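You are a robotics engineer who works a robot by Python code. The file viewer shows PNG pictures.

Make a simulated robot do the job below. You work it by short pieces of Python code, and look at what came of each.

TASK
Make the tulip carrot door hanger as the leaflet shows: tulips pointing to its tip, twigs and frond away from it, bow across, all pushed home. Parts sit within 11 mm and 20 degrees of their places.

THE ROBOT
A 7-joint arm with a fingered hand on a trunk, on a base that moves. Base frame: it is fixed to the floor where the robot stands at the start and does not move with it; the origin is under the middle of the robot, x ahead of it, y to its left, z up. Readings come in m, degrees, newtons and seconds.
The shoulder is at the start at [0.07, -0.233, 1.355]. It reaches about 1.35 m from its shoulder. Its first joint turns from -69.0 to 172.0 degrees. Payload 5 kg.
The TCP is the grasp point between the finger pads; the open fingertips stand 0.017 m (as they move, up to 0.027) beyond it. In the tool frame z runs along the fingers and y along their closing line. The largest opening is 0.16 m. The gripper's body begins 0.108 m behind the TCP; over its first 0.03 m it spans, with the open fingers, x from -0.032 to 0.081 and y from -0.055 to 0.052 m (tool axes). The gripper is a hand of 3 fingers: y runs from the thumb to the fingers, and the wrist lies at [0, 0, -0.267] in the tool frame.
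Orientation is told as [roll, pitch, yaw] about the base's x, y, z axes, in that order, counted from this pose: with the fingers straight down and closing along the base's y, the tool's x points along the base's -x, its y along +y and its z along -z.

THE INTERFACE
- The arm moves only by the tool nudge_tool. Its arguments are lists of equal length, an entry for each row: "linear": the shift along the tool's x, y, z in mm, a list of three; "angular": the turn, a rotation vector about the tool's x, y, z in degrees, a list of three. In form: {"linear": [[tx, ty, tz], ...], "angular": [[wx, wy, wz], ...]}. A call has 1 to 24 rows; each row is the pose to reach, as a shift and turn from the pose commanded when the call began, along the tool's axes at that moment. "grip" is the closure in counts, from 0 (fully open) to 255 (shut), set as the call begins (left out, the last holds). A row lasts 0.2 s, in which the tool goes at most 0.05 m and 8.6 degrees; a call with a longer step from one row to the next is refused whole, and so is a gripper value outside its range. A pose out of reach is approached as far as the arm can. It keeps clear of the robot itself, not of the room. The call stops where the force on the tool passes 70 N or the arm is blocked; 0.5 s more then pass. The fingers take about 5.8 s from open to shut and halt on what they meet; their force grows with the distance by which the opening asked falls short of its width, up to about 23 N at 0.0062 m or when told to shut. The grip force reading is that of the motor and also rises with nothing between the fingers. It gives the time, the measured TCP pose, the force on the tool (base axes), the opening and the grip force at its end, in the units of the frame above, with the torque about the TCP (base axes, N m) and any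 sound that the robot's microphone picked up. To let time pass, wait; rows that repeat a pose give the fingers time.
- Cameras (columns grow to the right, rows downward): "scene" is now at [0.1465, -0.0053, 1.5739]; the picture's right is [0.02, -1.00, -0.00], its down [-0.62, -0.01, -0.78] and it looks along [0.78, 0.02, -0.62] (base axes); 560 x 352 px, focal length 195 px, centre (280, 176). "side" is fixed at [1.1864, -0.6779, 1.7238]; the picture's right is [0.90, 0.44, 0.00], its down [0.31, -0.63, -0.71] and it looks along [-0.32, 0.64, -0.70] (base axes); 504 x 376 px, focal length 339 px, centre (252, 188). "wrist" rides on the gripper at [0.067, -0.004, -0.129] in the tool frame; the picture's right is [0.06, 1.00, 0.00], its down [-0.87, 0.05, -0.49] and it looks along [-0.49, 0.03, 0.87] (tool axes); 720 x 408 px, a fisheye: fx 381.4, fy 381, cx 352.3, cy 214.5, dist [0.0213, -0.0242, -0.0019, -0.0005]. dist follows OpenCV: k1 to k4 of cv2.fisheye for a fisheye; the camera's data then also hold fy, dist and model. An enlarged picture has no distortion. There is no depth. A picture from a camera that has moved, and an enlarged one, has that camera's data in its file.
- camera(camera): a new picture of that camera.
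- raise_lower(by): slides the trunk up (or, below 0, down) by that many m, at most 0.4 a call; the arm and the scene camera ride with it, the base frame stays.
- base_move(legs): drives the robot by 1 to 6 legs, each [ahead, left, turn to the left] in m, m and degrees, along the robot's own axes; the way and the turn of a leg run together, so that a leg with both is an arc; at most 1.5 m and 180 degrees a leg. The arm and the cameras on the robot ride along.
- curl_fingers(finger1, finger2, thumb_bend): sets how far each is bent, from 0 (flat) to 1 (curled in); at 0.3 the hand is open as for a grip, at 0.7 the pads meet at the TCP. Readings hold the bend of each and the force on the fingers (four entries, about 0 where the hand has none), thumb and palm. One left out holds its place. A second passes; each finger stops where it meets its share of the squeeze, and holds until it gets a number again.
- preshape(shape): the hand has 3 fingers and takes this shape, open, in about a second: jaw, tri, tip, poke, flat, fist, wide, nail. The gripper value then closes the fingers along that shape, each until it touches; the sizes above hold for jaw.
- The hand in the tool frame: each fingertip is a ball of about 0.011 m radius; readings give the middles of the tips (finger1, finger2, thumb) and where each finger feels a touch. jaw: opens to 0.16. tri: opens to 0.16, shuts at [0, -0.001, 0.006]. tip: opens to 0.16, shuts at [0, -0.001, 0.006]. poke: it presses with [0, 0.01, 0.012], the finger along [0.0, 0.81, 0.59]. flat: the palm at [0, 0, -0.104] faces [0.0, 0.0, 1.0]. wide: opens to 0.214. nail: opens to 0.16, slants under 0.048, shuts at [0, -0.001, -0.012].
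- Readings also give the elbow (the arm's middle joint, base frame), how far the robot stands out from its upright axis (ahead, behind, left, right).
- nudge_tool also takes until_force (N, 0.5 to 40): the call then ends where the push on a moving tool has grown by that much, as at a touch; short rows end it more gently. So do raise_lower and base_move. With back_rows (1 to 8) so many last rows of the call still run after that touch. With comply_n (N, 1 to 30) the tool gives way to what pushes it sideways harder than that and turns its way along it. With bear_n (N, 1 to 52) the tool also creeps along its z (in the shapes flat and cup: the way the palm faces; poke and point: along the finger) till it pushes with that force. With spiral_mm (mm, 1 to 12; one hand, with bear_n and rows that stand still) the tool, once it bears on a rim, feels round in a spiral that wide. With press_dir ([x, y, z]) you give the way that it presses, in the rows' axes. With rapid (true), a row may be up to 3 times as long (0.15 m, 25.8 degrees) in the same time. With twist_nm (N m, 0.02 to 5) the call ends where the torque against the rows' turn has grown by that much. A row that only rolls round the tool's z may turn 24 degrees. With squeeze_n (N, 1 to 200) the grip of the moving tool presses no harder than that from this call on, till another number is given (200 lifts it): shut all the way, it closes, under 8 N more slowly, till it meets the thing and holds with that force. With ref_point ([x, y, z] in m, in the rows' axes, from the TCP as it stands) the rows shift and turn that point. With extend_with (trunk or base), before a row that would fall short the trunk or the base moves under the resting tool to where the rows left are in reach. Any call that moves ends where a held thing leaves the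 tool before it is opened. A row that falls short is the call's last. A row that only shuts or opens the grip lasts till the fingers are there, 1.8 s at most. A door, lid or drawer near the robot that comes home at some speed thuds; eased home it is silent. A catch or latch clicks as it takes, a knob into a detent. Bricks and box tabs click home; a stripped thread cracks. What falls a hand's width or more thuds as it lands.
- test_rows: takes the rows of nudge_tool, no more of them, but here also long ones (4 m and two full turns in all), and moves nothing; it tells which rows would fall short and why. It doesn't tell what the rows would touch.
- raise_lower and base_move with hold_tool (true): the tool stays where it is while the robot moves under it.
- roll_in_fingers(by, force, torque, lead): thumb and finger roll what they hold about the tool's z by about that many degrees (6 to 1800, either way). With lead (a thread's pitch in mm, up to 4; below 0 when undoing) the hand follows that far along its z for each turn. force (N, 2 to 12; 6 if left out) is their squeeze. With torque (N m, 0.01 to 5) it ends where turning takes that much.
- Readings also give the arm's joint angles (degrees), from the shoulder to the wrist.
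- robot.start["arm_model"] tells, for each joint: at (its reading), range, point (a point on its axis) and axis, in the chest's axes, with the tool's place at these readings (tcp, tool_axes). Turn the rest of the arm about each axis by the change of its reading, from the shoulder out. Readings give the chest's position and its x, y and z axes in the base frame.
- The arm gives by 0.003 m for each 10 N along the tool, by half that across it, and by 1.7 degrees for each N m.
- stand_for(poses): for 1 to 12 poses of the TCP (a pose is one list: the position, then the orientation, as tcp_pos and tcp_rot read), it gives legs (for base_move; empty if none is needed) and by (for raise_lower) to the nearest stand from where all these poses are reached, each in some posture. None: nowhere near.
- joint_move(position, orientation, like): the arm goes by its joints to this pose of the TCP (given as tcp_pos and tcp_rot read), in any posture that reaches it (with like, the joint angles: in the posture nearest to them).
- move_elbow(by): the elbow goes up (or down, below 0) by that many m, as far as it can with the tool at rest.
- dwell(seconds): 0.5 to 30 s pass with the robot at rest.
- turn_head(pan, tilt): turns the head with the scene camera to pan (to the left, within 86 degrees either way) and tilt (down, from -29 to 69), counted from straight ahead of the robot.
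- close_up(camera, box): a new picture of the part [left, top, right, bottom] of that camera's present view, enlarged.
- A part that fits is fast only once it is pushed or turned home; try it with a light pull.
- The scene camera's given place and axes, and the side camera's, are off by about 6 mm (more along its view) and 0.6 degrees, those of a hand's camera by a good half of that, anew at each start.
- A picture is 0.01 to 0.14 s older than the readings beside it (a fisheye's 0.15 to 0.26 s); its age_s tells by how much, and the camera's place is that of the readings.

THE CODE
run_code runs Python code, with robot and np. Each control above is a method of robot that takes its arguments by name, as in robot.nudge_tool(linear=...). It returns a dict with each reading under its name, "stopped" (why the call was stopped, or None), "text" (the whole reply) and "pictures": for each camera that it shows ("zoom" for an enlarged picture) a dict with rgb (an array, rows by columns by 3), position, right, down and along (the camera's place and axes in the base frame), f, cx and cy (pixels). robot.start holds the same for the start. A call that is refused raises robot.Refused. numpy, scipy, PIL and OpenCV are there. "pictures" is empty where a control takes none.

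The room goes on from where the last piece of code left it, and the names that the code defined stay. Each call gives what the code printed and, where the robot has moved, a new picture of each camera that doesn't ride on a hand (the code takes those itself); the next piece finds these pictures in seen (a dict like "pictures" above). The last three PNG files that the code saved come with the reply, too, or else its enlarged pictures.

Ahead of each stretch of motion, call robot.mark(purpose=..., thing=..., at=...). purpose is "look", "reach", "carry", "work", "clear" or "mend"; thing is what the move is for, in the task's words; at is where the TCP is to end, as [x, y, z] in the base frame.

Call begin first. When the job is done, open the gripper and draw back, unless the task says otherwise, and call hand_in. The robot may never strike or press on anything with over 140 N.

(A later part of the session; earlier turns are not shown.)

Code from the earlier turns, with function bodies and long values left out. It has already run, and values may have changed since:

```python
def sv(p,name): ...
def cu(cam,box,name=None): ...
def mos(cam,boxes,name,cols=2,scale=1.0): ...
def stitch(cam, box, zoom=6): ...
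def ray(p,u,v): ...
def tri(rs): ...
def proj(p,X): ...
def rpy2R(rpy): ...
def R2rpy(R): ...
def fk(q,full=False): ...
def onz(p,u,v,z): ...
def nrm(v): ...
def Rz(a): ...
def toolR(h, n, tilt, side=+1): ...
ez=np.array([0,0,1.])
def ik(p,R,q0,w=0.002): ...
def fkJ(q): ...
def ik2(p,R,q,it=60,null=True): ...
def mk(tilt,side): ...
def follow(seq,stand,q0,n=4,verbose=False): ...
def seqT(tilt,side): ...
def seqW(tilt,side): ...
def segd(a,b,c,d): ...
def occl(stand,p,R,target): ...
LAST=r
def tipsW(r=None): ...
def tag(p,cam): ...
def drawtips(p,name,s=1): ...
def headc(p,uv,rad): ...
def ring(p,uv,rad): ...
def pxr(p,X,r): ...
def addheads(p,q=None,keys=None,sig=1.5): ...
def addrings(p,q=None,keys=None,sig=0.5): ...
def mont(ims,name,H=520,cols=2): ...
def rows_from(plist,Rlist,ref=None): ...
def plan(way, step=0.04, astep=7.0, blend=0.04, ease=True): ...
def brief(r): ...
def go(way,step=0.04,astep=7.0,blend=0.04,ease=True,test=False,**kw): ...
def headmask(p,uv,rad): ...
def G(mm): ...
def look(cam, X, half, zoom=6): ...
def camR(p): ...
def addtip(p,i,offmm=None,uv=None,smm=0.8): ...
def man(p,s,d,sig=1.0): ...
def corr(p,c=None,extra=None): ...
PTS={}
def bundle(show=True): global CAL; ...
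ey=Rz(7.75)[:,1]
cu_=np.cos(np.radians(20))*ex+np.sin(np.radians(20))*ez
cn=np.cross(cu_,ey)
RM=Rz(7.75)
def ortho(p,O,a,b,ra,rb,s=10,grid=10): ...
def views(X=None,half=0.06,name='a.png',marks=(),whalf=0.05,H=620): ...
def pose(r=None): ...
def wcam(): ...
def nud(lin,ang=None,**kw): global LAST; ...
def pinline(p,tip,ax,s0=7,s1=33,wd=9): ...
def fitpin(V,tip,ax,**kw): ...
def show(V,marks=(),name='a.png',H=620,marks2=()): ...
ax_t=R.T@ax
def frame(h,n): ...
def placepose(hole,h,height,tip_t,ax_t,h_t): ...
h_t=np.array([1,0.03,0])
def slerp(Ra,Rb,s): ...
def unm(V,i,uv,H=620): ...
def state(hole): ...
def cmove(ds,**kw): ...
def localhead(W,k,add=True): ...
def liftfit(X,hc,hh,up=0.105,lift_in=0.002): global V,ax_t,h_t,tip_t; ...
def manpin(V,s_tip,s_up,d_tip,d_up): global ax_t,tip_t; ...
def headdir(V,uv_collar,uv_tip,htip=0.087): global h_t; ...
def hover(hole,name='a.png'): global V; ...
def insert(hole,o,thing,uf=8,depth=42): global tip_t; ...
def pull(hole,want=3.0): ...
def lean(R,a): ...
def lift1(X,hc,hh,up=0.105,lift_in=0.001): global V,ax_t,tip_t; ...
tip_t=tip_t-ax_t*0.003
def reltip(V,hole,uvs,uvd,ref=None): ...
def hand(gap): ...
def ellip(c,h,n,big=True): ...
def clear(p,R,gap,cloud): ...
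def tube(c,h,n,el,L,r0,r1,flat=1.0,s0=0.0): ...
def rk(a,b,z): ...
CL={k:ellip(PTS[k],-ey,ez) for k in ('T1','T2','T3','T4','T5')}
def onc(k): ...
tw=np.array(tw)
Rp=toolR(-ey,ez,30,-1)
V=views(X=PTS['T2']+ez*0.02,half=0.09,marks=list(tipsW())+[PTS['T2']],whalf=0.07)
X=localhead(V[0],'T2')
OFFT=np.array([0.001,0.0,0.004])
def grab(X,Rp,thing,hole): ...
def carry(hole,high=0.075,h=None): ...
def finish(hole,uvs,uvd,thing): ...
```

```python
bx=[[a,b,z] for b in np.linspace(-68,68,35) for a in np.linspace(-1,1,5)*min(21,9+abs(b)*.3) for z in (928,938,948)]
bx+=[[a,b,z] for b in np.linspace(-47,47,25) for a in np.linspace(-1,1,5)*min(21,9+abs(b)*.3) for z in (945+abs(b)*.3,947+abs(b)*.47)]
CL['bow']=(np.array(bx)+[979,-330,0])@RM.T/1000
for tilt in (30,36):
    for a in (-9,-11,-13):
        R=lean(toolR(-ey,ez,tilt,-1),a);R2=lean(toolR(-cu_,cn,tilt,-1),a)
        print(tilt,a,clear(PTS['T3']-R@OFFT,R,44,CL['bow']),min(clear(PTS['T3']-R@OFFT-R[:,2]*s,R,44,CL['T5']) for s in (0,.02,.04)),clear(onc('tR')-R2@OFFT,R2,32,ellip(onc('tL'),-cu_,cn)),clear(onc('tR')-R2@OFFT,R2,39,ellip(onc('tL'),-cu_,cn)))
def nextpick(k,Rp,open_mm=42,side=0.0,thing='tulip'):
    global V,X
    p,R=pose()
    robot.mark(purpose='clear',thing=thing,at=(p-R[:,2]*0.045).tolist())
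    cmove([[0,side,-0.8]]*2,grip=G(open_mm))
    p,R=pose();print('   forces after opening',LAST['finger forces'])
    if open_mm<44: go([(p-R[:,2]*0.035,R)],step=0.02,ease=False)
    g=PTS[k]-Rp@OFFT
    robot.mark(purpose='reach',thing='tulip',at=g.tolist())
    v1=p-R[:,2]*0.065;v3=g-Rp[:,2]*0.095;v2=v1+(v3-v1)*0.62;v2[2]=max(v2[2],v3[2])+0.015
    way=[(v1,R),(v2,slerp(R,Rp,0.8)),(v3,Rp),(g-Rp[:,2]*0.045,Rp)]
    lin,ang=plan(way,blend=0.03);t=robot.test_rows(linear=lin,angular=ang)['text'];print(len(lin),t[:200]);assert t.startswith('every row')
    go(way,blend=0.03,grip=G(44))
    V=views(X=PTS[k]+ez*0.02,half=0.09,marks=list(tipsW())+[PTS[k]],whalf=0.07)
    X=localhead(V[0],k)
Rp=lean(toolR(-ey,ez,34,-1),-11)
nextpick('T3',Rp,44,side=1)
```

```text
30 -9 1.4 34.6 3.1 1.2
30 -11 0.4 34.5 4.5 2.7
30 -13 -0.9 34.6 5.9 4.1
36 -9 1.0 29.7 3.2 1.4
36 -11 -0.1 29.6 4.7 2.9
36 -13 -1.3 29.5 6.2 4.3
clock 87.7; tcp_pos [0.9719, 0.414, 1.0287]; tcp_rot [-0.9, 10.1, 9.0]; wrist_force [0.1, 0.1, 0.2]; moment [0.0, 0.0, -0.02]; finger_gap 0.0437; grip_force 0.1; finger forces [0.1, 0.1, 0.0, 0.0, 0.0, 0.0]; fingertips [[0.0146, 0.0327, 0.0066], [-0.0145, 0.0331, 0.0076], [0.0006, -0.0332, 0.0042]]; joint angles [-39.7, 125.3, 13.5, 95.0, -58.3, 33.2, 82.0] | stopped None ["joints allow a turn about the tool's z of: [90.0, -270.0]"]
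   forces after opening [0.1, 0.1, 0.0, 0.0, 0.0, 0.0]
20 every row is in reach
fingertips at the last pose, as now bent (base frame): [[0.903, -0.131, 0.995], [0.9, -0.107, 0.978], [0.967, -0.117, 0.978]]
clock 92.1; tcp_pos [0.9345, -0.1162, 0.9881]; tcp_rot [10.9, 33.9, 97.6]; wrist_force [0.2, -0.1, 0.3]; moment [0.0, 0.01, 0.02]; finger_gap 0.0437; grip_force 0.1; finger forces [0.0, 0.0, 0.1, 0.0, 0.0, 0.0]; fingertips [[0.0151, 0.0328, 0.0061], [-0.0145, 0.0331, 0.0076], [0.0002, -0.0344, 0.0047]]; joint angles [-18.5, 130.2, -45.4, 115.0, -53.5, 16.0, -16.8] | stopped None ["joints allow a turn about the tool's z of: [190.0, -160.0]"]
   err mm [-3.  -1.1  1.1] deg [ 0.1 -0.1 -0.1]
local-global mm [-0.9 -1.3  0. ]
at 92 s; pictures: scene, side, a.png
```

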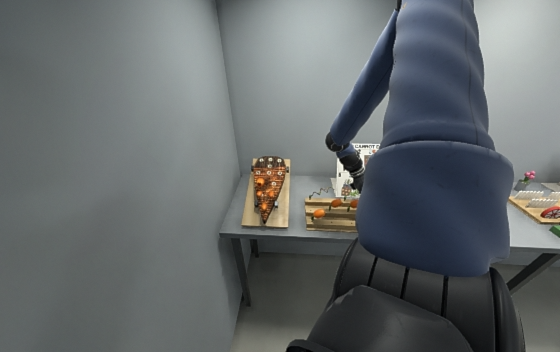

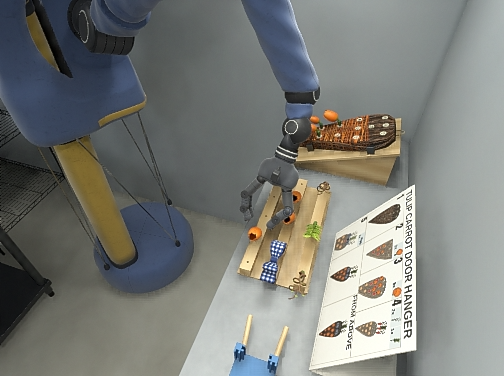

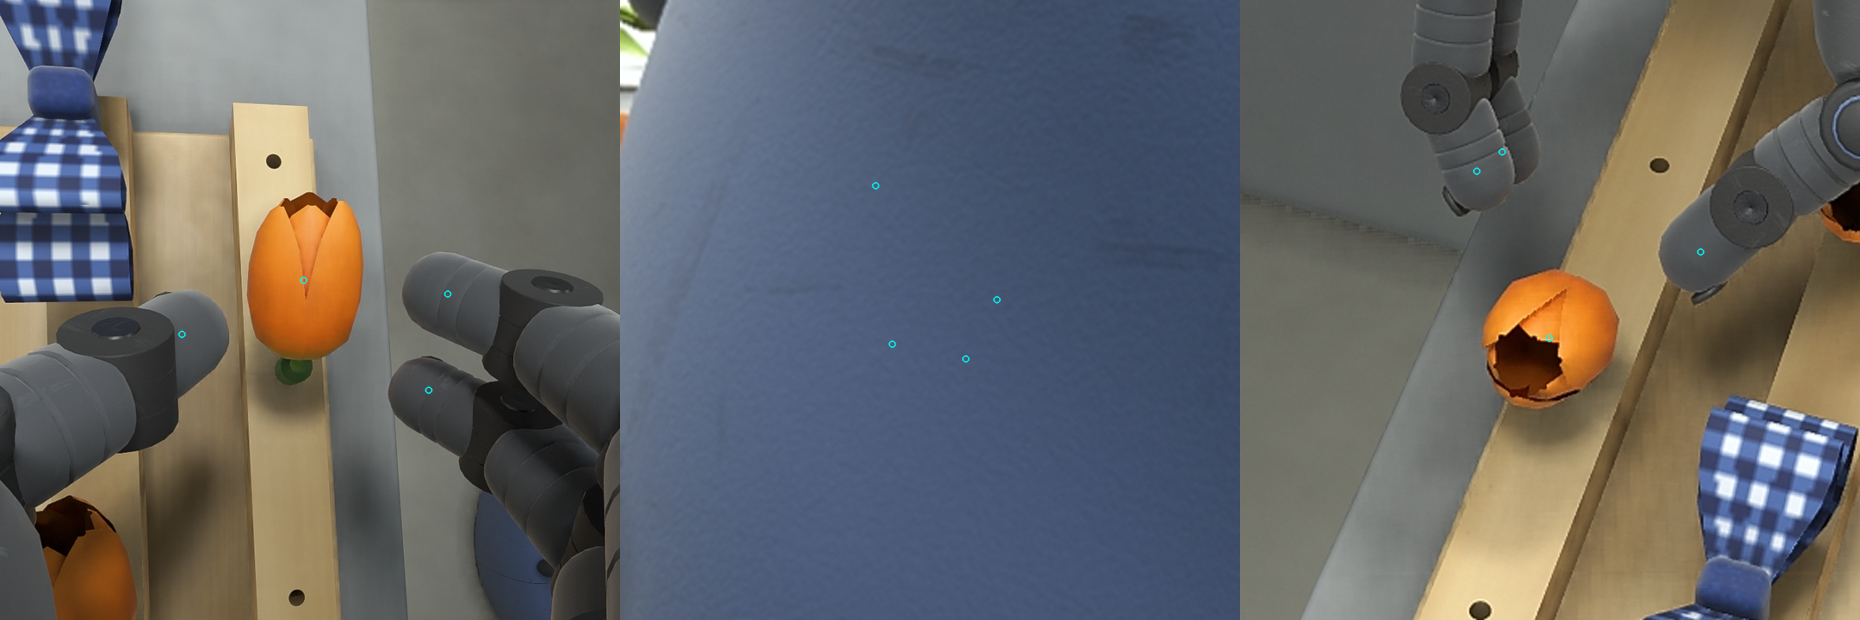

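```python
def grab(X,Rp,thing,hole,dy=0.0):
    g=X-Rp@OFFT
    r=go([(g+Rp[:,1]*dy/1000,Rp)],step=0.02)
    assert max(r['finger forces'])<2
    p,R=pose();e=R.T@(g-p)*1000;e=np.where(np.abs(e)>0.9,e,0)*0.8
    nud([e]*(4 if np.any(e) else 1),grip=255)
    assert 0.025<LAST['finger_gap']<0.038
    robot.mark(purpose='carry',thing=thing,at=(onc(hole)+cn*0.004).tolist())
    lift1(X,0.0275,0.051,up=0.11,lift_in=0.0)
Rp=lean(toolR(-ey,ez,32,-1),-10)
grab(X*.7+PTS['T3']*.3,Rp,'tulip','tR',dy=2)
```

```text
clock 93.4; tcp_pos [0.9298, -0.1395, 0.9501]; tcp_rot [10.2, 32.2, 97.6]; wrist_force [0.4, 0.8, -0.5]; moment [-0.03, 0.0, 0.01]; finger_gap 0.0437; grip_force 0.1; finger forces [0.0, 0.0, 0.0, 0.0, 0.0, 0.0]; fingertips [[0.0151, 0.0328, 0.0061], [-0.0145, 0.0331, 0.0076], [0.0002, -0.0344, 0.0047]]; joint angles [-17.5, 126.9, -49.0, 114.6, -50.4, 12.1, -17.6] | stopped None ["joints allow a turn about the tool's z of: [190.0, -160.0]"]
   err mm [-0.7  2.2 -1.2] deg [-0.2  0.1 -0.3]
clock 94.7; tcp_pos [0.9318, -0.141, 0.9518]; tcp_rot [10.2, 32.2, 97.6]; wrist_force [-0.1, -0.2, -0.6]; moment [0.0, -0.01, -0.02]; finger_gap 0.0327; grip_force 16.1; finger forces [5.6, 7.9, 0.0, 0.0, 14.7, 0.0]; fingertips [[0.0147, 0.0245, 0.0054], [-0.0156, 0.0257, 0.0058], [0.0004, -0.027, 0.0046]]; joint angles [-17.5, 126.9, -49.2, 114.3, -50.4, 12.2, -17.9] | stopped None ['mean force: [-0.3, 0.32, 0.26]', 'touch: [[0.0121, 0.0175, 0.0031], [-0.0146, 0.0186, 0.0031], [0.0008, -0.0187, 0.0029]]', "joints allow a turn about the tool's z of: [190.0, -160.0]"]
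clock 96.8; tcp_pos [0.932, -0.1409, 1.0611]; tcp_rot [10.1, 32.2, 97.6]; wrist_force [0.3, -0.6, 0.1]; moment [0.03, 0.02, 0.01]; finger_gap 0.0327; grip_force 15.9; finger forces [5.4, 8.2, 0.0, 0.0, 14.6, 0.0]; fingertips [[0.0147, 0.0245, 0.0054], [-0.0156, 0.0257, 0.0058], [0.0009, -0.0283, 0.004]]; joint angles [-11.2, 137.0, -52.9, 117.3, -50.9, 19.5, -21.8] | stopped None ['touch: [[0.0126, 0.0169, 0.0033], [-0.0146, 0.0193, 0.0033], [0.0004, -0.0189, 0.0036]]', "joints allow a turn about the tool's z of: [200.0, -150.0]"]
   err mm [ 0.6 -0.1 -0.6] deg [ 0. -0. -0.]
(43, 5.8, np.float64(1.5))
in hand [-0.0649 -0.0094  0.0571] [ 0.5323  0.137  -0.8354] nominal [-0.0649 -0.0098  0.057 ] [ 0.5324  0.1499 -0.8331]
at 97 s; pictures: scene, side, a.png
```

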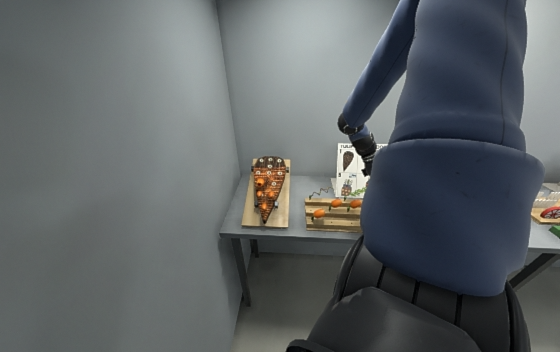

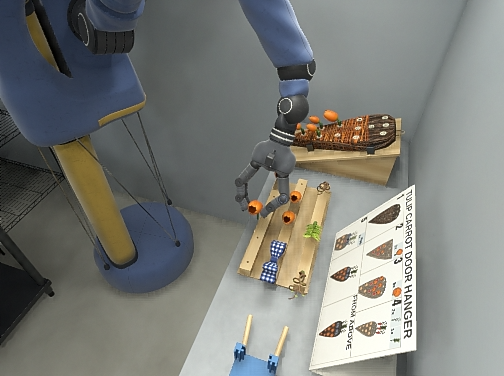

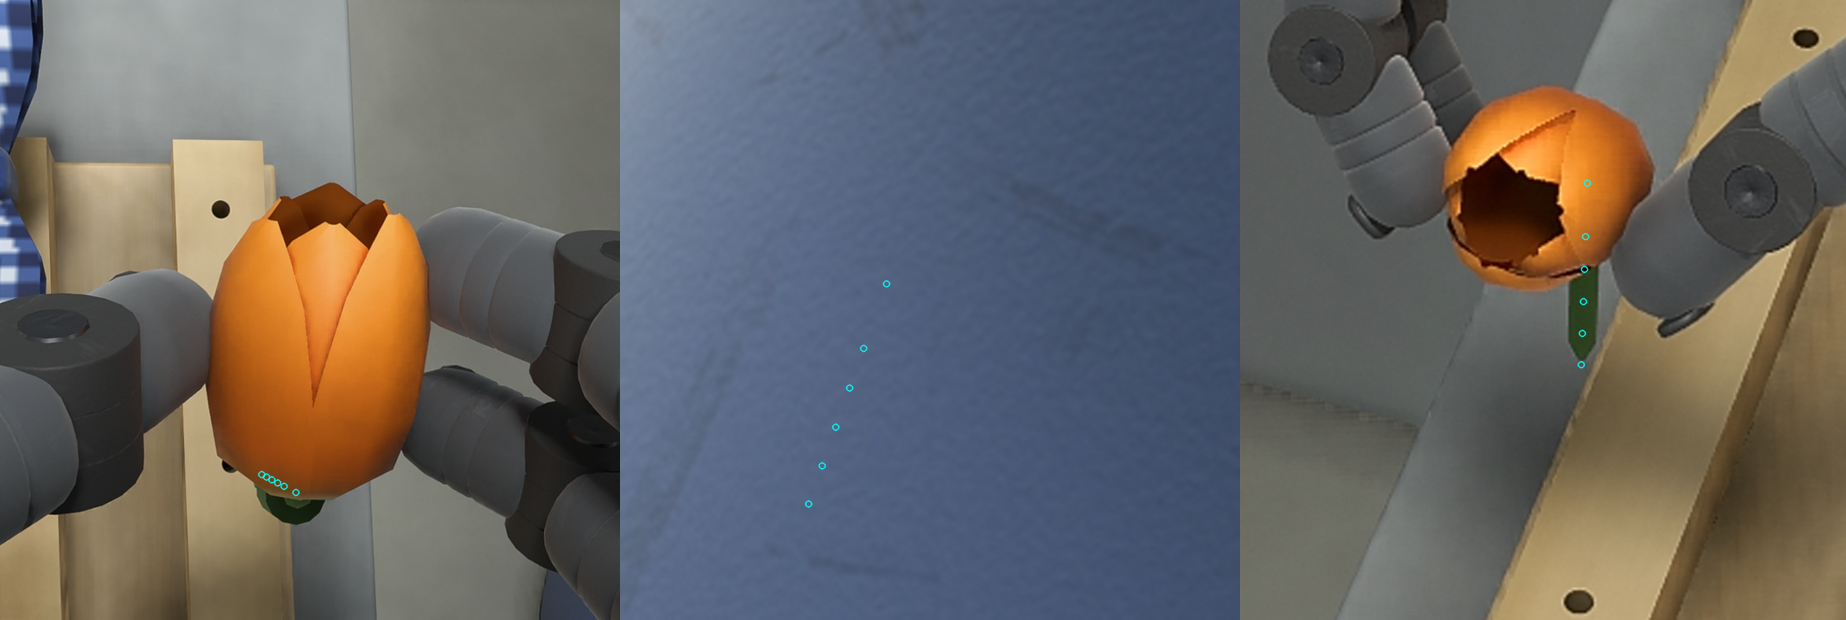

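```python
headdir(V,(295,495),(333,208),0.095)
carry('tR',0.06)
```

```text
collar off [-0.5 -0.1 -0.3] h_t [ 0.8462 -0.0573  0.5298] 0.04780379521816045
17 every row is in reach
fingertips at the last pose, as now bent (base frame): [[0.945, 0.372, 1.077], [0.974, 0.379, 1.071], [0.966, 0.324, 1.068]]
clock 100.6; tcp_pos [0.9631, 0.3506, 1.0744]; tcp_rot [8.9, 12.3, 9.0]; wrist_force [0.7, 0.6, 0.1]; moment [0.03, 0.02, -0.03]; finger_gap 0.0316; grip_force 22.9; finger forces [8.1, 11.2, 0.1, 0.0, 20.8, 0.0]; fingertips [[0.0147, 0.0245, 0.0054], [-0.0156, 0.0257, 0.0058], [-0.0007, -0.0274, 0.0046]]; joint angles [-19.1, 116.7, 0.6, 101.5, -58.3, 34.1, 78.9] | stopped None ['touch: [[0.0129, 0.0167, 0.0035], [-0.0149, 0.0193, 0.003], [-0.0001, -0.0187, 0.0033]]', "joints allow a turn about the tool's z of: [100.0, -270.0]"]
   err mm [-1.9 -1.5  0.3] deg [ 0.1  0.1 -0.2]
   tip rel [-2.  -1.2 11. ] F(u,l,n) [ 0.8  0.5 -0.2] M [ 0.02  0.02 -0.04]
at 101 s; pictures: scene, side, a.png
```

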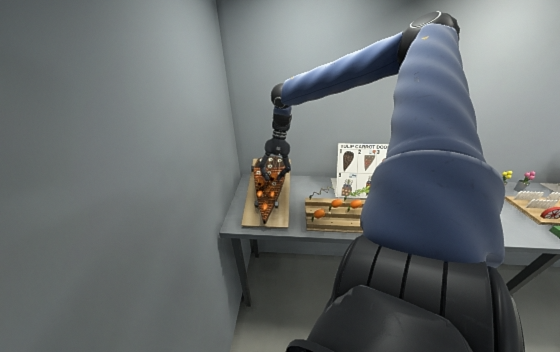

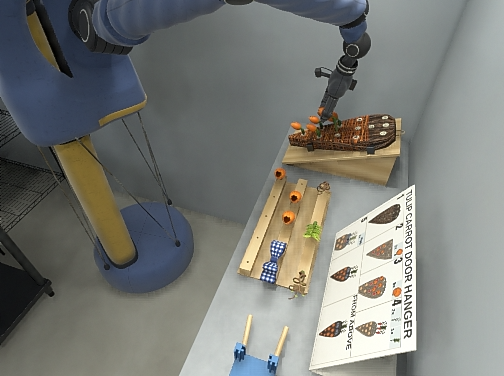

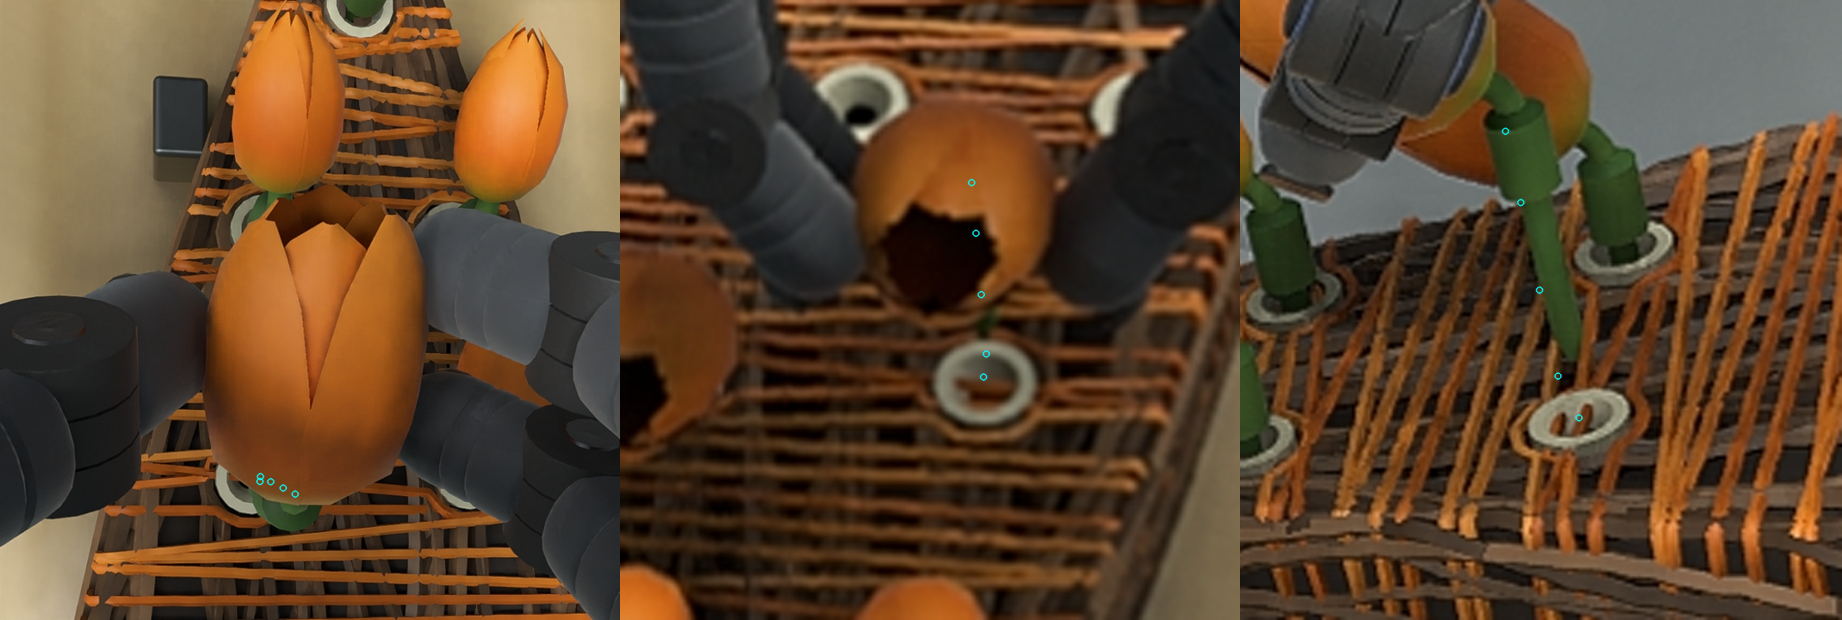

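```python
finish('tR',(988,340),(1572,369),'tulip')
```

```text
tip rel [ 1.2 -1.2 12.2] [0.2, 0.2]
clock 104.0; tcp_pos [0.9804, 0.3542, 1.029]; tcp_rot [9.1, 12.3, 9.0]; wrist_force [0.0, -1.5, 3.2]; moment [0.08, 0.02, -0.02]; finger_gap 0.0311; grip_force 22.9; finger forces [8.0, 15.4, 0.1, 0.1, 21.5, 0.0]; fingertips [[0.0147, 0.0245, 0.0054], [-0.0156, 0.0257, 0.0058], [-0.0007, -0.0274, 0.0046]]; joint angles [-25.5, 115.7, 2.3, 98.7, -55.0, 32.8, 77.9] | stopped stopped in row 14: the force on the tool changed by as much as was asked; the commanded pose now lies on the row's line, as far along as the tool got ['touch: [[0.0118, 0.0172, 0.0025], [-0.0144, 0.02, 0.0032], [0.0008, -0.0188, 0.0025]]', "joints allow a turn about the tool's z of: [100.0, -270.0]", 'heard: snap', "stopped in row 14: the force on the tool changed by as much as was asked; the commanded pose now lies on the row's line, as far along as the tool got"]
   tip rel [  2.3   0.4 -37.1] F(u,l,n) [ 0.9 -1.5  3.1] M [ 0.07  0.01 -0.05]
   tip rel [  2.3   0.4 -37.1] F(u,l,n) [ 0.9 -1.5  3.1] M [ 0.07  0.01 -0.05]
clock 104.9; tcp_pos [0.9804, 0.3541, 1.0295]; tcp_rot [9.0, 12.3, 8.9]; wrist_force [5.0, 0.5, -4.5]; moment [-0.03, 0.1, -0.05]; finger_gap 0.031; grip_force 22.7; finger forces [7.9, 12.7, 0.1, 0.0, 21.1, 0.1]; fingertips [[0.0147, 0.0245, 0.0054], [-0.0156, 0.0257, 0.0058], [-0.0007, -0.0274, 0.0046]]; joint angles [-25.1, 115.8, 2.2, 98.9, -55.2, 32.6, 78.0] | stopped None ['mean force: [4.34, 0.29, -4.29]', 'touch: [[0.0113, 0.0176, 0.0028], [-0.0149, 0.0196, 0.003], [-0.0002, -0.0195, 0.0027]]', "joints allow a turn about the tool's z of: [100.0, -270.0]"]
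   tip rel [  2.3  -0.3 -36. ] F(u,l,n) [ 2.6 -0.3 -5.5] M [-0.03  0.1  -0.04]
(np.float64(-5.515465703861473), np.float64(1.032508714386168))
   tip rel [  2.3  -0.3 -36. ] F(u,l,n) [ 2.6 -0.3 -5.5] M [-0.03  0.1  -0.04]
at 105 s; pictures: scene, side, a.png
```

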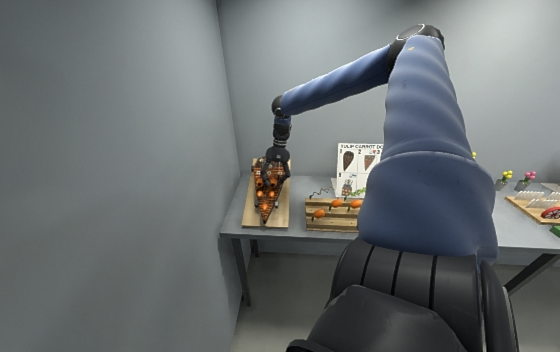

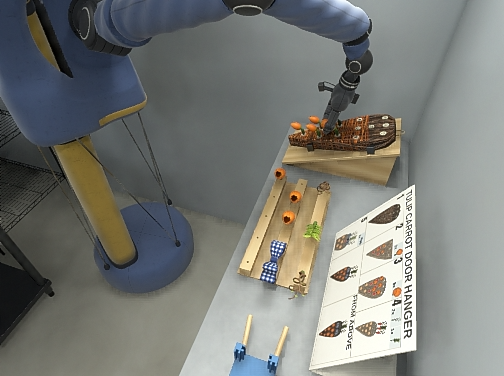

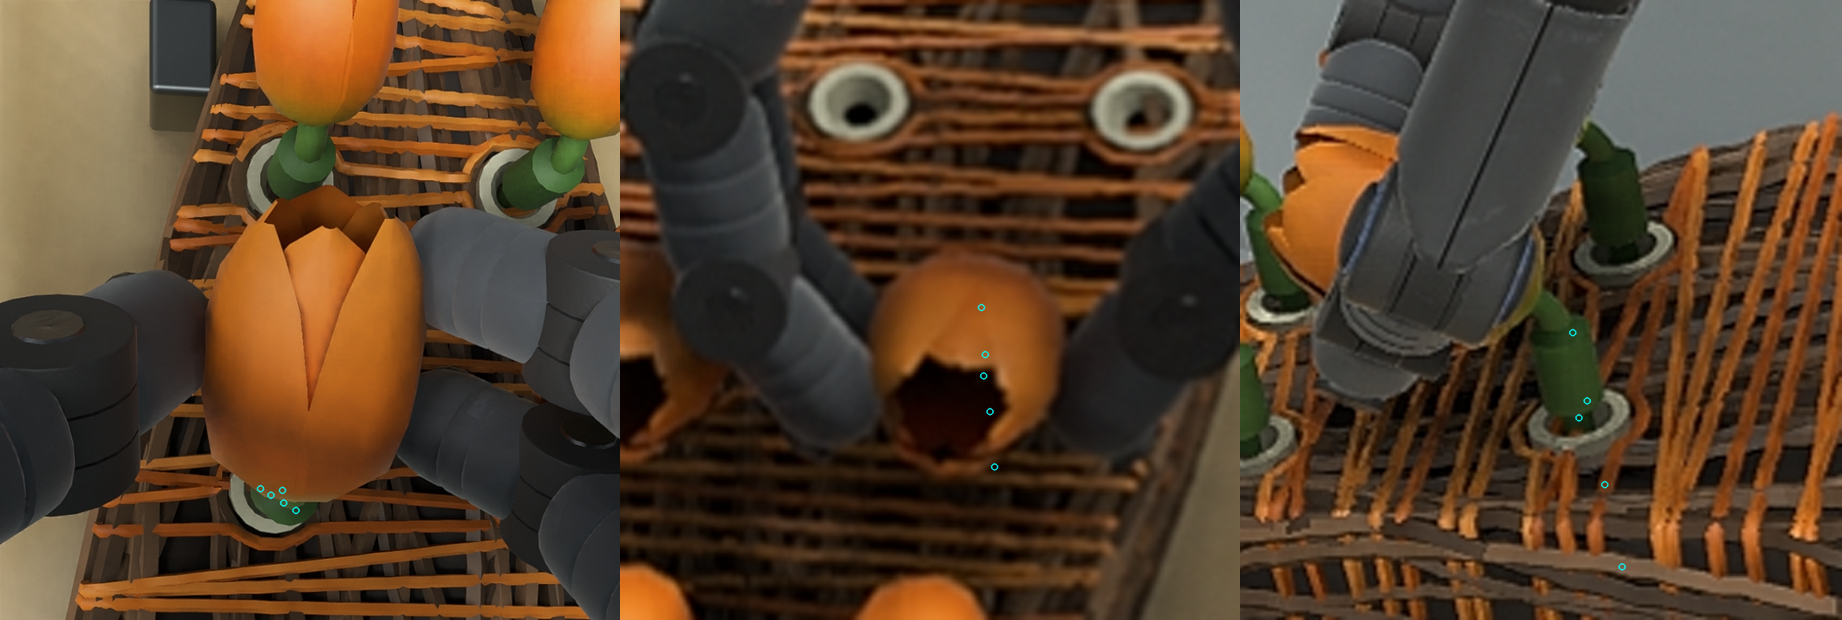

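```python
Rp=lean(toolR(-ey,ez,28,-1),9)
print(clear(PTS['T4']-Rp@OFFT,Rp,44,tw),clear(PTS['T4']-Rp@OFFT,Rp,44,CL['tw1']))
nextpick('T4',Rp,39,side=-1.2)
```

```text
11.0 1.9
clock 105.9; tcp_pos [0.9791, 0.3527, 1.0304]; tcp_rot [9.2, 12.0, 9.3]; wrist_force [1.9, -0.7, 1.7]; moment [0.1, -0.04, -0.08]; finger_gap 0.0361; grip_force 0.0; finger forces [0.1, 4.6, 0.1, 0.1, 0.0, 0.0]; fingertips [[0.0146, 0.0276, 0.0076], [-0.0154, 0.0293, 0.0064], [0.0, -0.0306, 0.0059]]; joint angles [-25.1, 115.8, 2.1, 98.9, -55.2, 32.8, 77.6] | stopped None ['touch: [-, [-0.0148, 0.0412, 0.0019], -]', "joints allow a turn about the tool's z of: [100.0, -270.0]"]
   forces after opening [0.1, 4.6, 0.1, 0.1, 0.0, 0.0]
clock 106.8; tcp_pos [0.9873, 0.3491, 1.065]; tcp_rot [9.1, 12.0, 9.4]; wrist_force [-0.1, 0.1, 0.2]; moment [-0.03, 0.02, 0.03]; finger_gap 0.038; grip_force 0.1; finger forces [0.0, 0.1, 0.1, 0.0, 0.0, 0.0]; fingertips [[0.0149, 0.0293, 0.0065], [-0.0148, 0.0303, 0.0061], [0.0003, -0.0312, 0.0058]]; joint angles [-22.0, 117.0, 1.1, 98.0, -57.5, 35.2, 76.2] | stopped None ["joints allow a turn about the tool's z of: [100.0, -270.0]"]
   err mm [0.  0.3 0.3] deg [-0.1 -0.   0.1]
18 every row is in reach
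fingertips at the last pose, as now bent (base frame): [[0.946, 0.045, 0.988], [0.941, 0.071, 0.974], [1.002, 0.071, 0.99]]
clock 110.8; tcp_pos [0.9698, 0.0657, 0.9904]; tcp_rot [-8.8, 28.0, 97.6]; wrist_force [-0.3, 1.3, 0.3]; moment [0.03, -0.01, 0.03]; finger_gap 0.0434; grip_force 0.1; finger forces [0.0, 0.0, 0.1, 0.1, 0.0, 0.0]; fingertips [[0.0151, 0.0317, 0.0069], [-0.0154, 0.0326, 0.0066], [-0.0008, -0.0341, 0.0055]]; joint angles [-21.2, 129.4, -25.5, 120.4, -58.1, 0.5, -4.5] | stopped None ["joints allow a turn about the tool's z of: [180.0, -170.0]"]
   err mm [-1.4 -1.7  1.2] deg [-0.1  0.1 -0.2]
local-global mm [-0.4 -1.7  0. ]
at 111 s; pictures: scene, side, a.png
```

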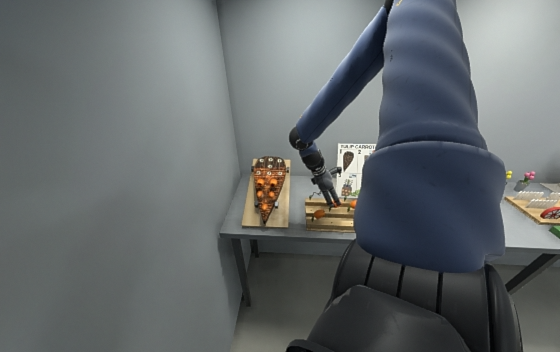

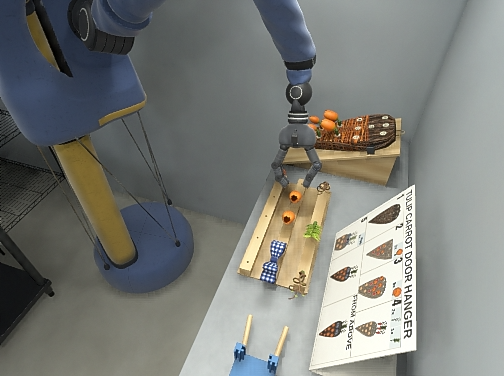

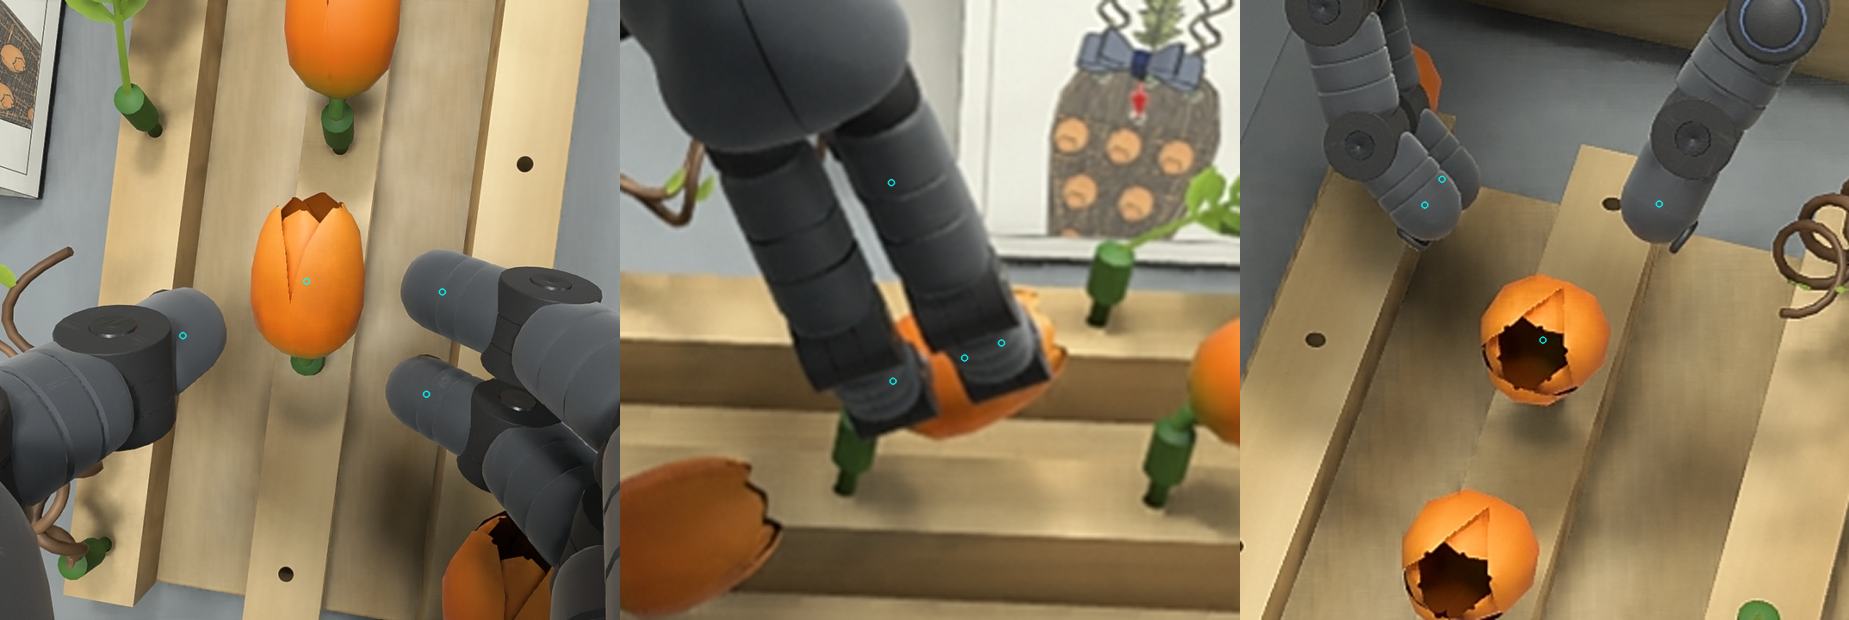

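```python
WT4=V[0]
grab(X*.7+PTS['T4']*.3,Rp,'tulip','uL')
```

```text
clock 112.1; tcp_pos [0.9813, 0.0474, 0.9514]; tcp_rot [-9.3, 28.1, 97.7]; wrist_force [0.3, -0.5, 0.4]; moment [0.01, -0.01, -0.03]; finger_gap 0.0434; grip_force 0.1; finger forces [0.1, 0.0, 0.0, 0.1, 0.1, 0.1]; fingertips [[0.0151, 0.0317, 0.0069], [-0.0154, 0.0326, 0.0066], [-0.0008, -0.0341, 0.0055]]; joint angles [-23.8, 126.0, -26.5, 118.5, -56.6, -3.4, -5.8] | stopped None ["joints allow a turn about the tool's z of: [180.0, -170.0]"]
   err mm [0.5 1.1 0.1] deg [-0.1 -0.3  0.2]
clock 113.6; tcp_pos [0.9814, 0.0474, 0.9512]; tcp_rot [-9.3, 28.1, 97.7]; wrist_force [-0.7, -0.1, -0.6]; moment [0.01, 0.01, 0.0]; finger_gap 0.0302; grip_force 23.4; finger forces [10.4, 10.7, 0.0, 0.1, 21.2, 0.1]; fingertips [[0.0158, 0.0228, 0.0062], [-0.0143, 0.0259, 0.0063], [0.0008, -0.0269, 0.0043]]; joint angles [-23.8, 126.0, -26.5, 118.5, -56.6, -3.4, -5.8] | stopped None ['mean force: [-0.18, 0.05, 0.08]', 'touch: [[0.0124, 0.0166, 0.0061], [-0.0147, 0.0185, 0.0062], [0.001, -0.0168, 0.0051]]', "joints allow a turn about the tool's z of: [180.0, -170.0]"]
clock 115.6; tcp_pos [0.9807, 0.0495, 1.0589]; tcp_rot [-9.3, 28.0, 98.0]; wrist_force [0.8, 0.7, -0.8]; moment [-0.03, 0.01, -0.02]; finger_gap 0.0297; grip_force 22.8; finger forces [10.4, 10.6, 0.0, 0.0, 21.1, 0.0]; fingertips [[0.0158, 0.0228, 0.0062], [-0.0151, 0.0245, 0.0064], [0.0008, -0.0269, 0.0043]]; joint angles [-12.9, 134.1, -30.7, 121.2, -58.3, 5.0, -9.1] | stopped None ['touch: [[0.0123, 0.0156, 0.0051], [-0.014, 0.0171, 0.0052], [-0.0007, -0.0174, 0.0046]]', "joints allow a turn about the tool's z of: [180.0, -160.0]"]
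   err mm [-1.   2.  -0.9] deg [0.1 0.  0.2]
(50, 5.5, np.float64(1.5))
in hand [-0.06    0.0085  0.0615] [ 0.4708 -0.1441 -0.8704] nominal [-0.06    0.0102  0.0612] [ 0.4708 -0.1427 -0.8706]
at 116 s; pictures: scene, side, a.png
```

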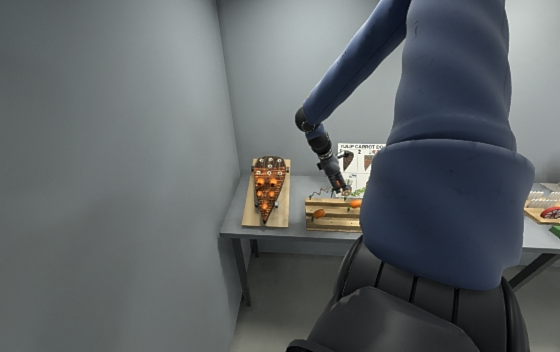

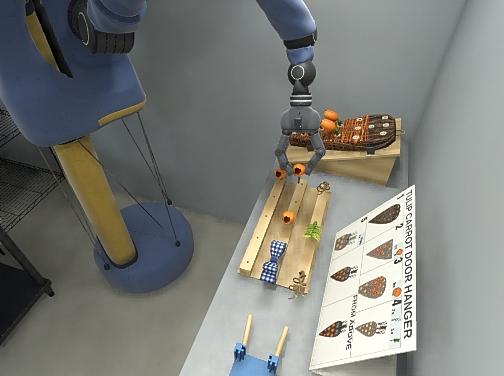

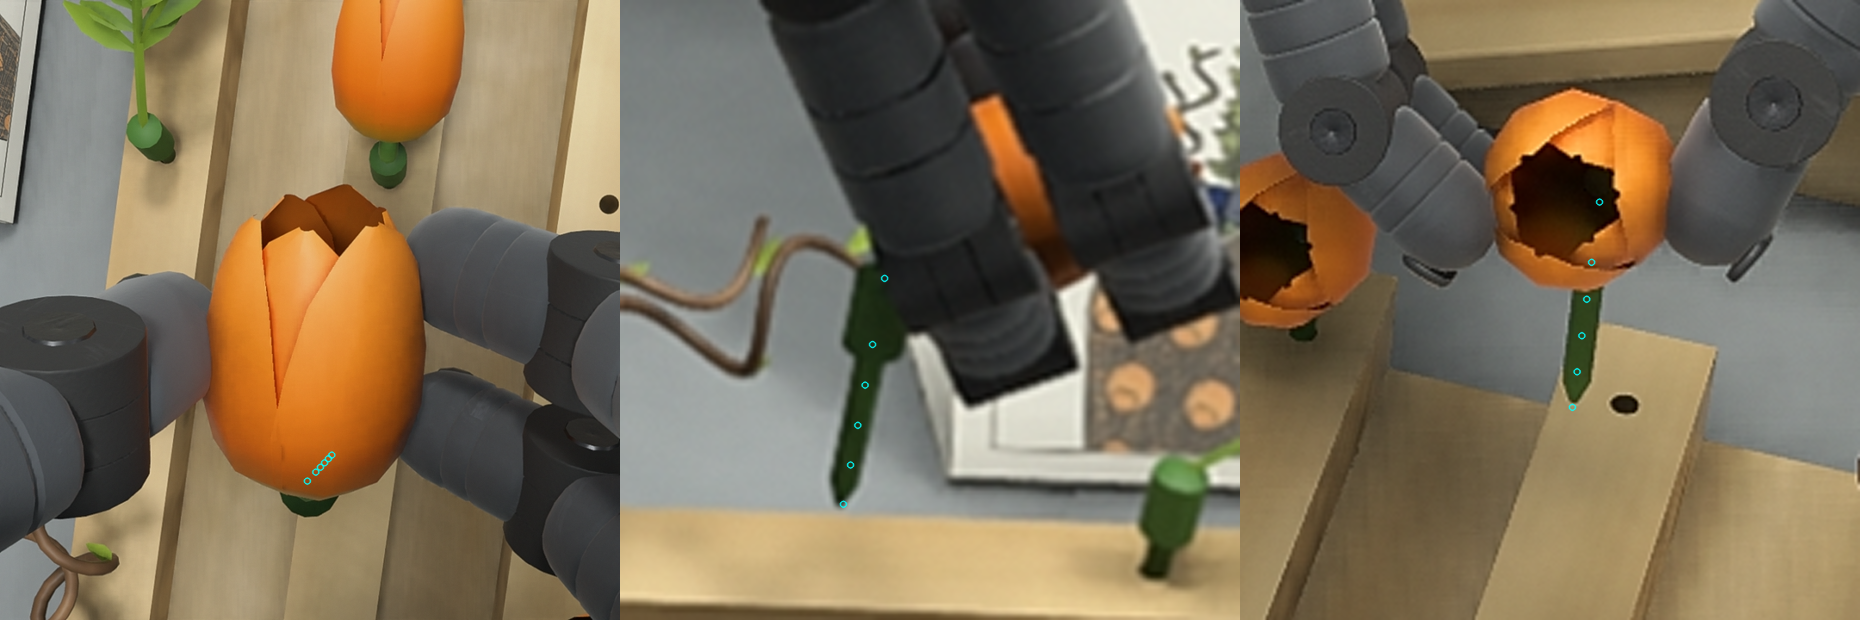

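```python
manpin(V,(840,506),(868,370),(1573,403),(1587,297));headdir(V,(309,489),(325,208),0.095)
Vb=[look('scene',PTS['tL']+cn*0.03-ey*0.03-cu_*0.06,0.11),look('side',PTS['tL']+cn*0.03-ey*0.03-cu_*0.06,0.11)]
show(Vb,[onc(k) for k in ('tL','tR')]+[PTS[k]+cn*0.057-cu_*0.050 for k in ('tL','tR')]+[PTS[k]+cn*0.049-cu_*0.039 for k in ('b0','bL','bR')],'b.png',H=800)
carry('uL',0.068)
```

```text
in hand [-0.0605  0.0084  0.0613] [ 0.4872 -0.1449 -0.8612] [0.4, 0.4]
collar off [-1.9  0.7 -1.2] h_t [0.8733 0.0871 0.4794] 0.04815154620571498
17 every row is in reach
fingertips at the last pose, as now bent (base frame): [[1.002, 0.468, 1.091], [1.031, 0.474, 1.086], [1.024, 0.423, 1.099]]
clock 119.4; tcp_pos [1.0223, 0.4489, 1.098]; tcp_rot [-9.9, 9.5, 8.2]; wrist_force [-0.2, 0.9, -0.2]; moment [0.01, -0.02, 0.04]; finger_gap 0.0297; grip_force 22.7; finger forces [10.3, 10.7, 0.1, 0.0, 21.1, 0.1]; fingertips [[0.0158, 0.0228, 0.0062], [-0.0151, 0.0245, 0.0064], [0.0008, -0.0269, 0.0043]]; joint angles [-45.6, 136.4, 15.2, 81.0, -68.8, 43.0, 73.1] | stopped None ['touch: [[0.0125, 0.0161, 0.006], [-0.0145, 0.0167, 0.0059], [-0.0006, -0.0172, 0.0052]]', "joints allow a turn about the tool's z of: [100.0, -260.0]"]
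   err mm [ 4.9 -1.2 -0.6] deg [-0.3  0.3  0.1]
   tip rel [ 3.7 -2.   7.7] F(u,l,n) [-0.1  0.9 -0.2] M [ 0.02 -0.02  0.04]
at 119 s; pictures: scene, side, b.png, a.png
```

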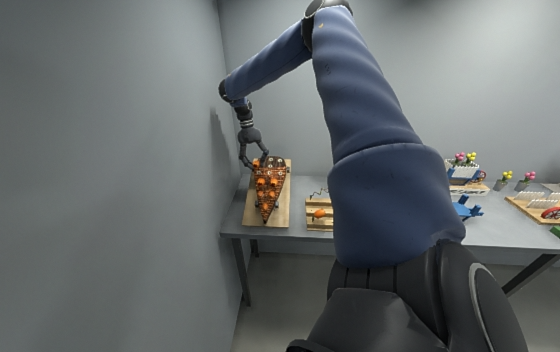

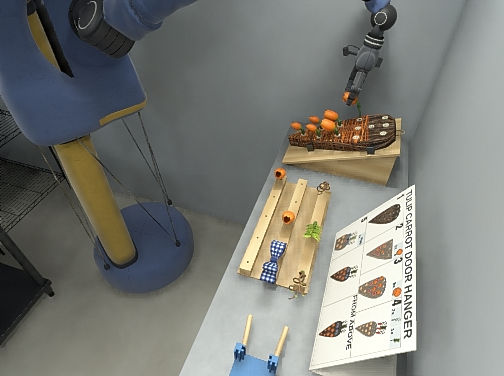

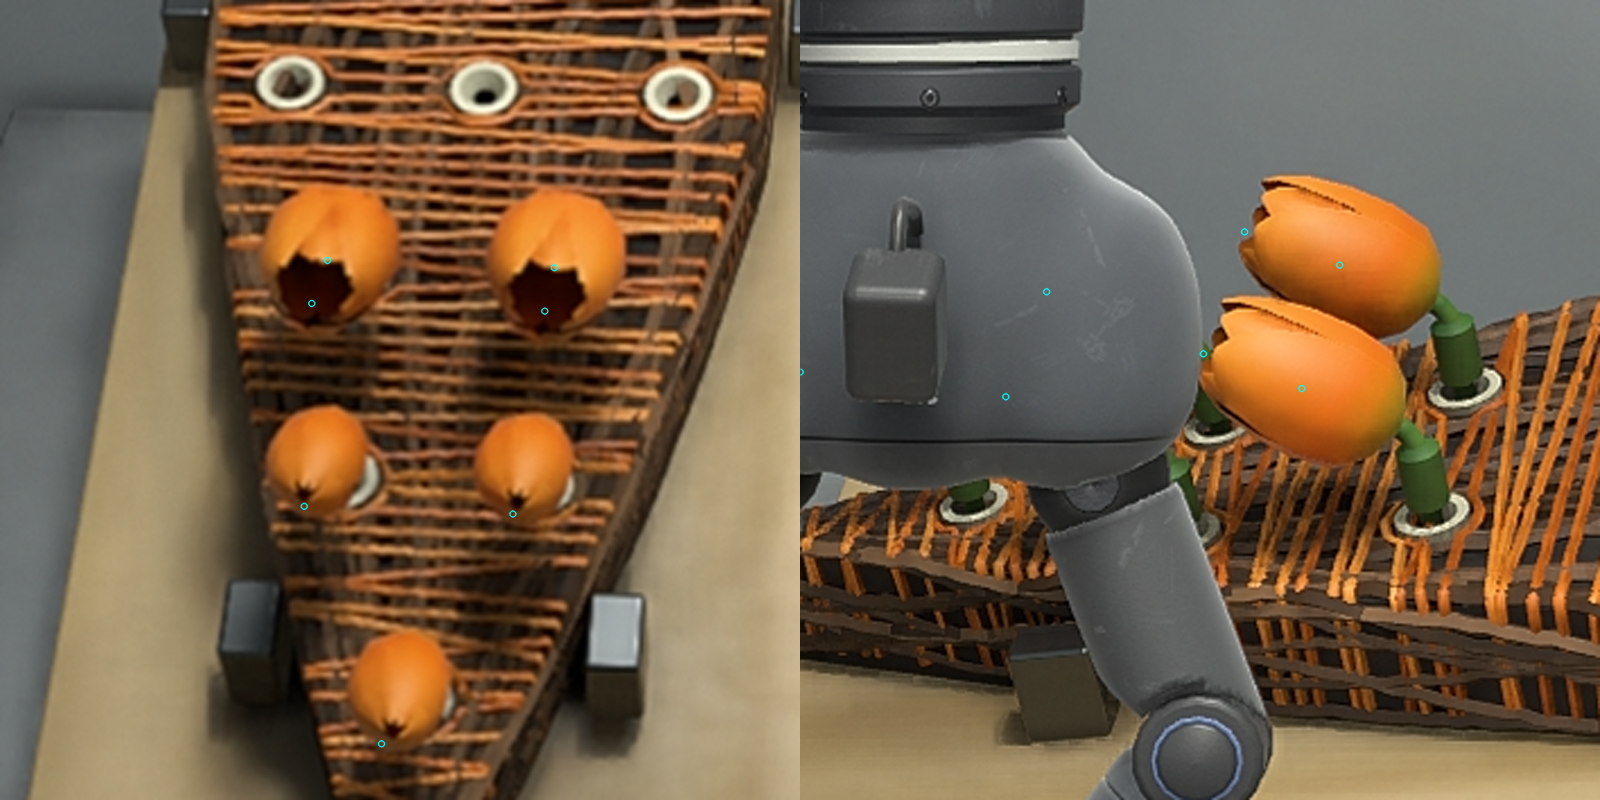

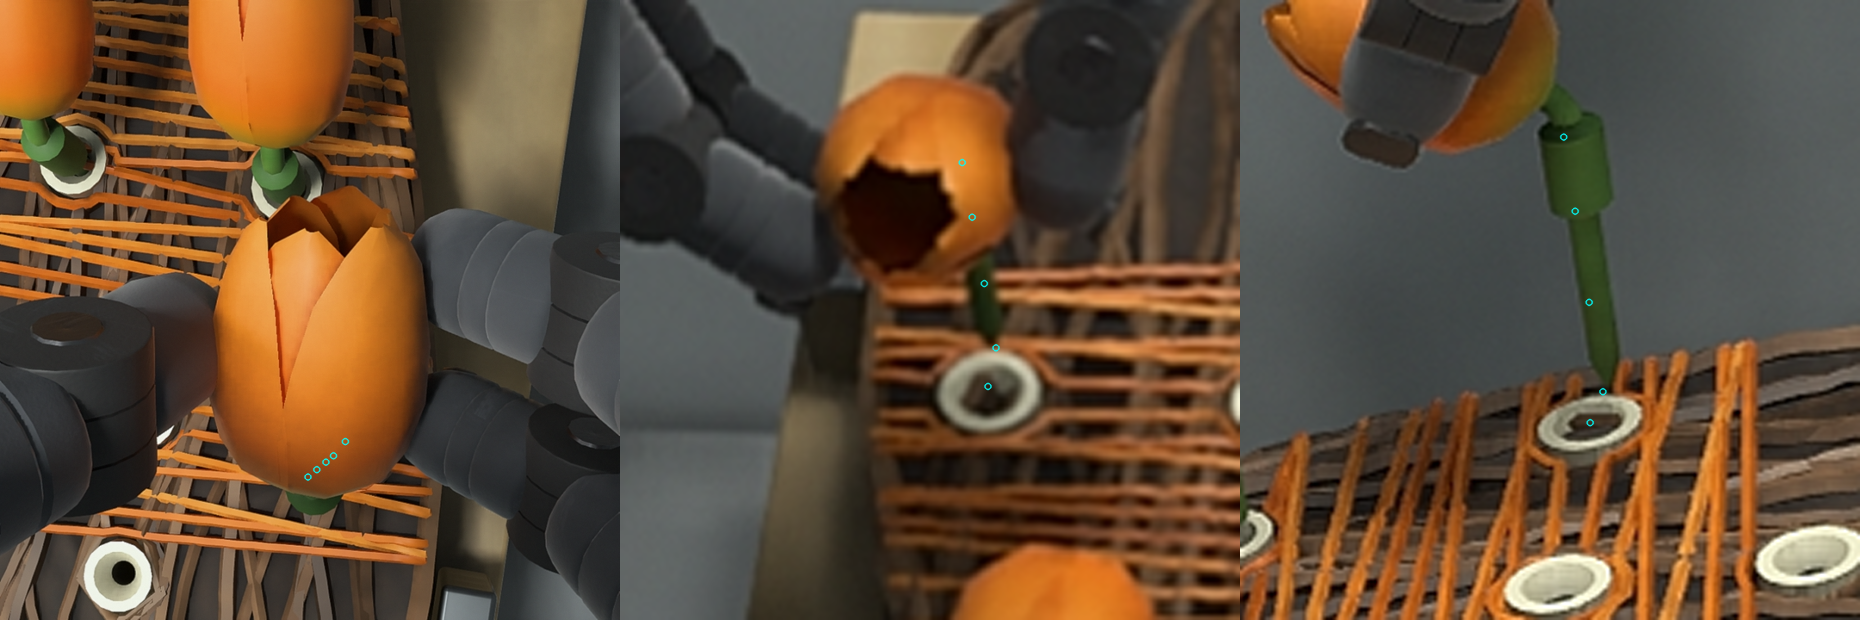

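```python
finish('uL',(994,346),(1607,388),'tulip')
```

```text
tip rel [ 4.7 -1.4  8.1] [0.2, 0.2]
clock 122.3; tcp_pos [1.0322, 0.4522, 1.0543]; tcp_rot [-9.8, 9.5, 8.2]; wrist_force [-3.2, -2.2, 4.0]; moment [-0.04, 0.0, 0.0]; finger_gap 0.0297; grip_force 23.3; finger forces [10.3, 10.4, 0.0, 0.1, 23.1, 0.0]; fingertips [[0.0158, 0.0228, 0.0062], [-0.0151, 0.0245, 0.0064], [0.0008, -0.0269, 0.0043]]; joint angles [-49.9, 135.7, 16.0, 79.2, -65.8, 41.7, 73.9] | stopped None ['touch: [[0.0116, 0.0161, 0.0062], [-0.0137, 0.0179, 0.0062], [-0.0003, -0.0175, 0.005]]', "joints allow a turn about the tool's z of: [100.0, -260.0]", 'heard: snap']
   tip rel [ -1.2  -0.  -36.7] F(u,l,n) [-1.9 -1.7  4.9] M [-0.04  0.01  0.01]
   tip rel [ -1.2  -0.  -36.7] F(u,l,n) [-1.9 -1.7  4.9] M [-0.04  0.01  0.01]
clock 123.1; tcp_pos [1.0322, 0.4518, 1.0547]; tcp_rot [-9.7, 9.6, 8.2]; wrist_force [-0.1, -0.4, -1.9]; moment [0.02, -0.02, 0.02]; finger_gap 0.0297; grip_force 22.7; finger forces [10.3, 11.2, 0.1, 0.0, 21.2, 0.0]; fingertips [[0.0158, 0.0228, 0.0062], [-0.0151, 0.0245, 0.0064], [0.0008, -0.0269, 0.0043]]; joint angles [-49.5, 135.6, 16.0, 79.6, -65.8, 41.5, 74.0] | stopped None ['mean force: [-1.15, -0.02, -1.24]', 'touch: [[0.012, 0.0161, 0.0064], [-0.0138, 0.0181, 0.0054], [-0.0001, -0.0166, 0.0048]]', "joints allow a turn about the tool's z of: [100.0, -260.0]"]
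   tip rel [ -1.1  -0.9 -36.1] F(u,l,n) [-1.5  0.1 -0.8] M [ 0.02 -0.02  0.01]
(np.float64(-0.7745659044076341), np.float64(0.663150647971456))
   tip rel [ -1.1  -0.9 -36.1] F(u,l,n) [-1.5  0.1 -0.8] M [ 0.02 -0.02  0.01]
at 123 s; pictures: scene, side, a.png
```

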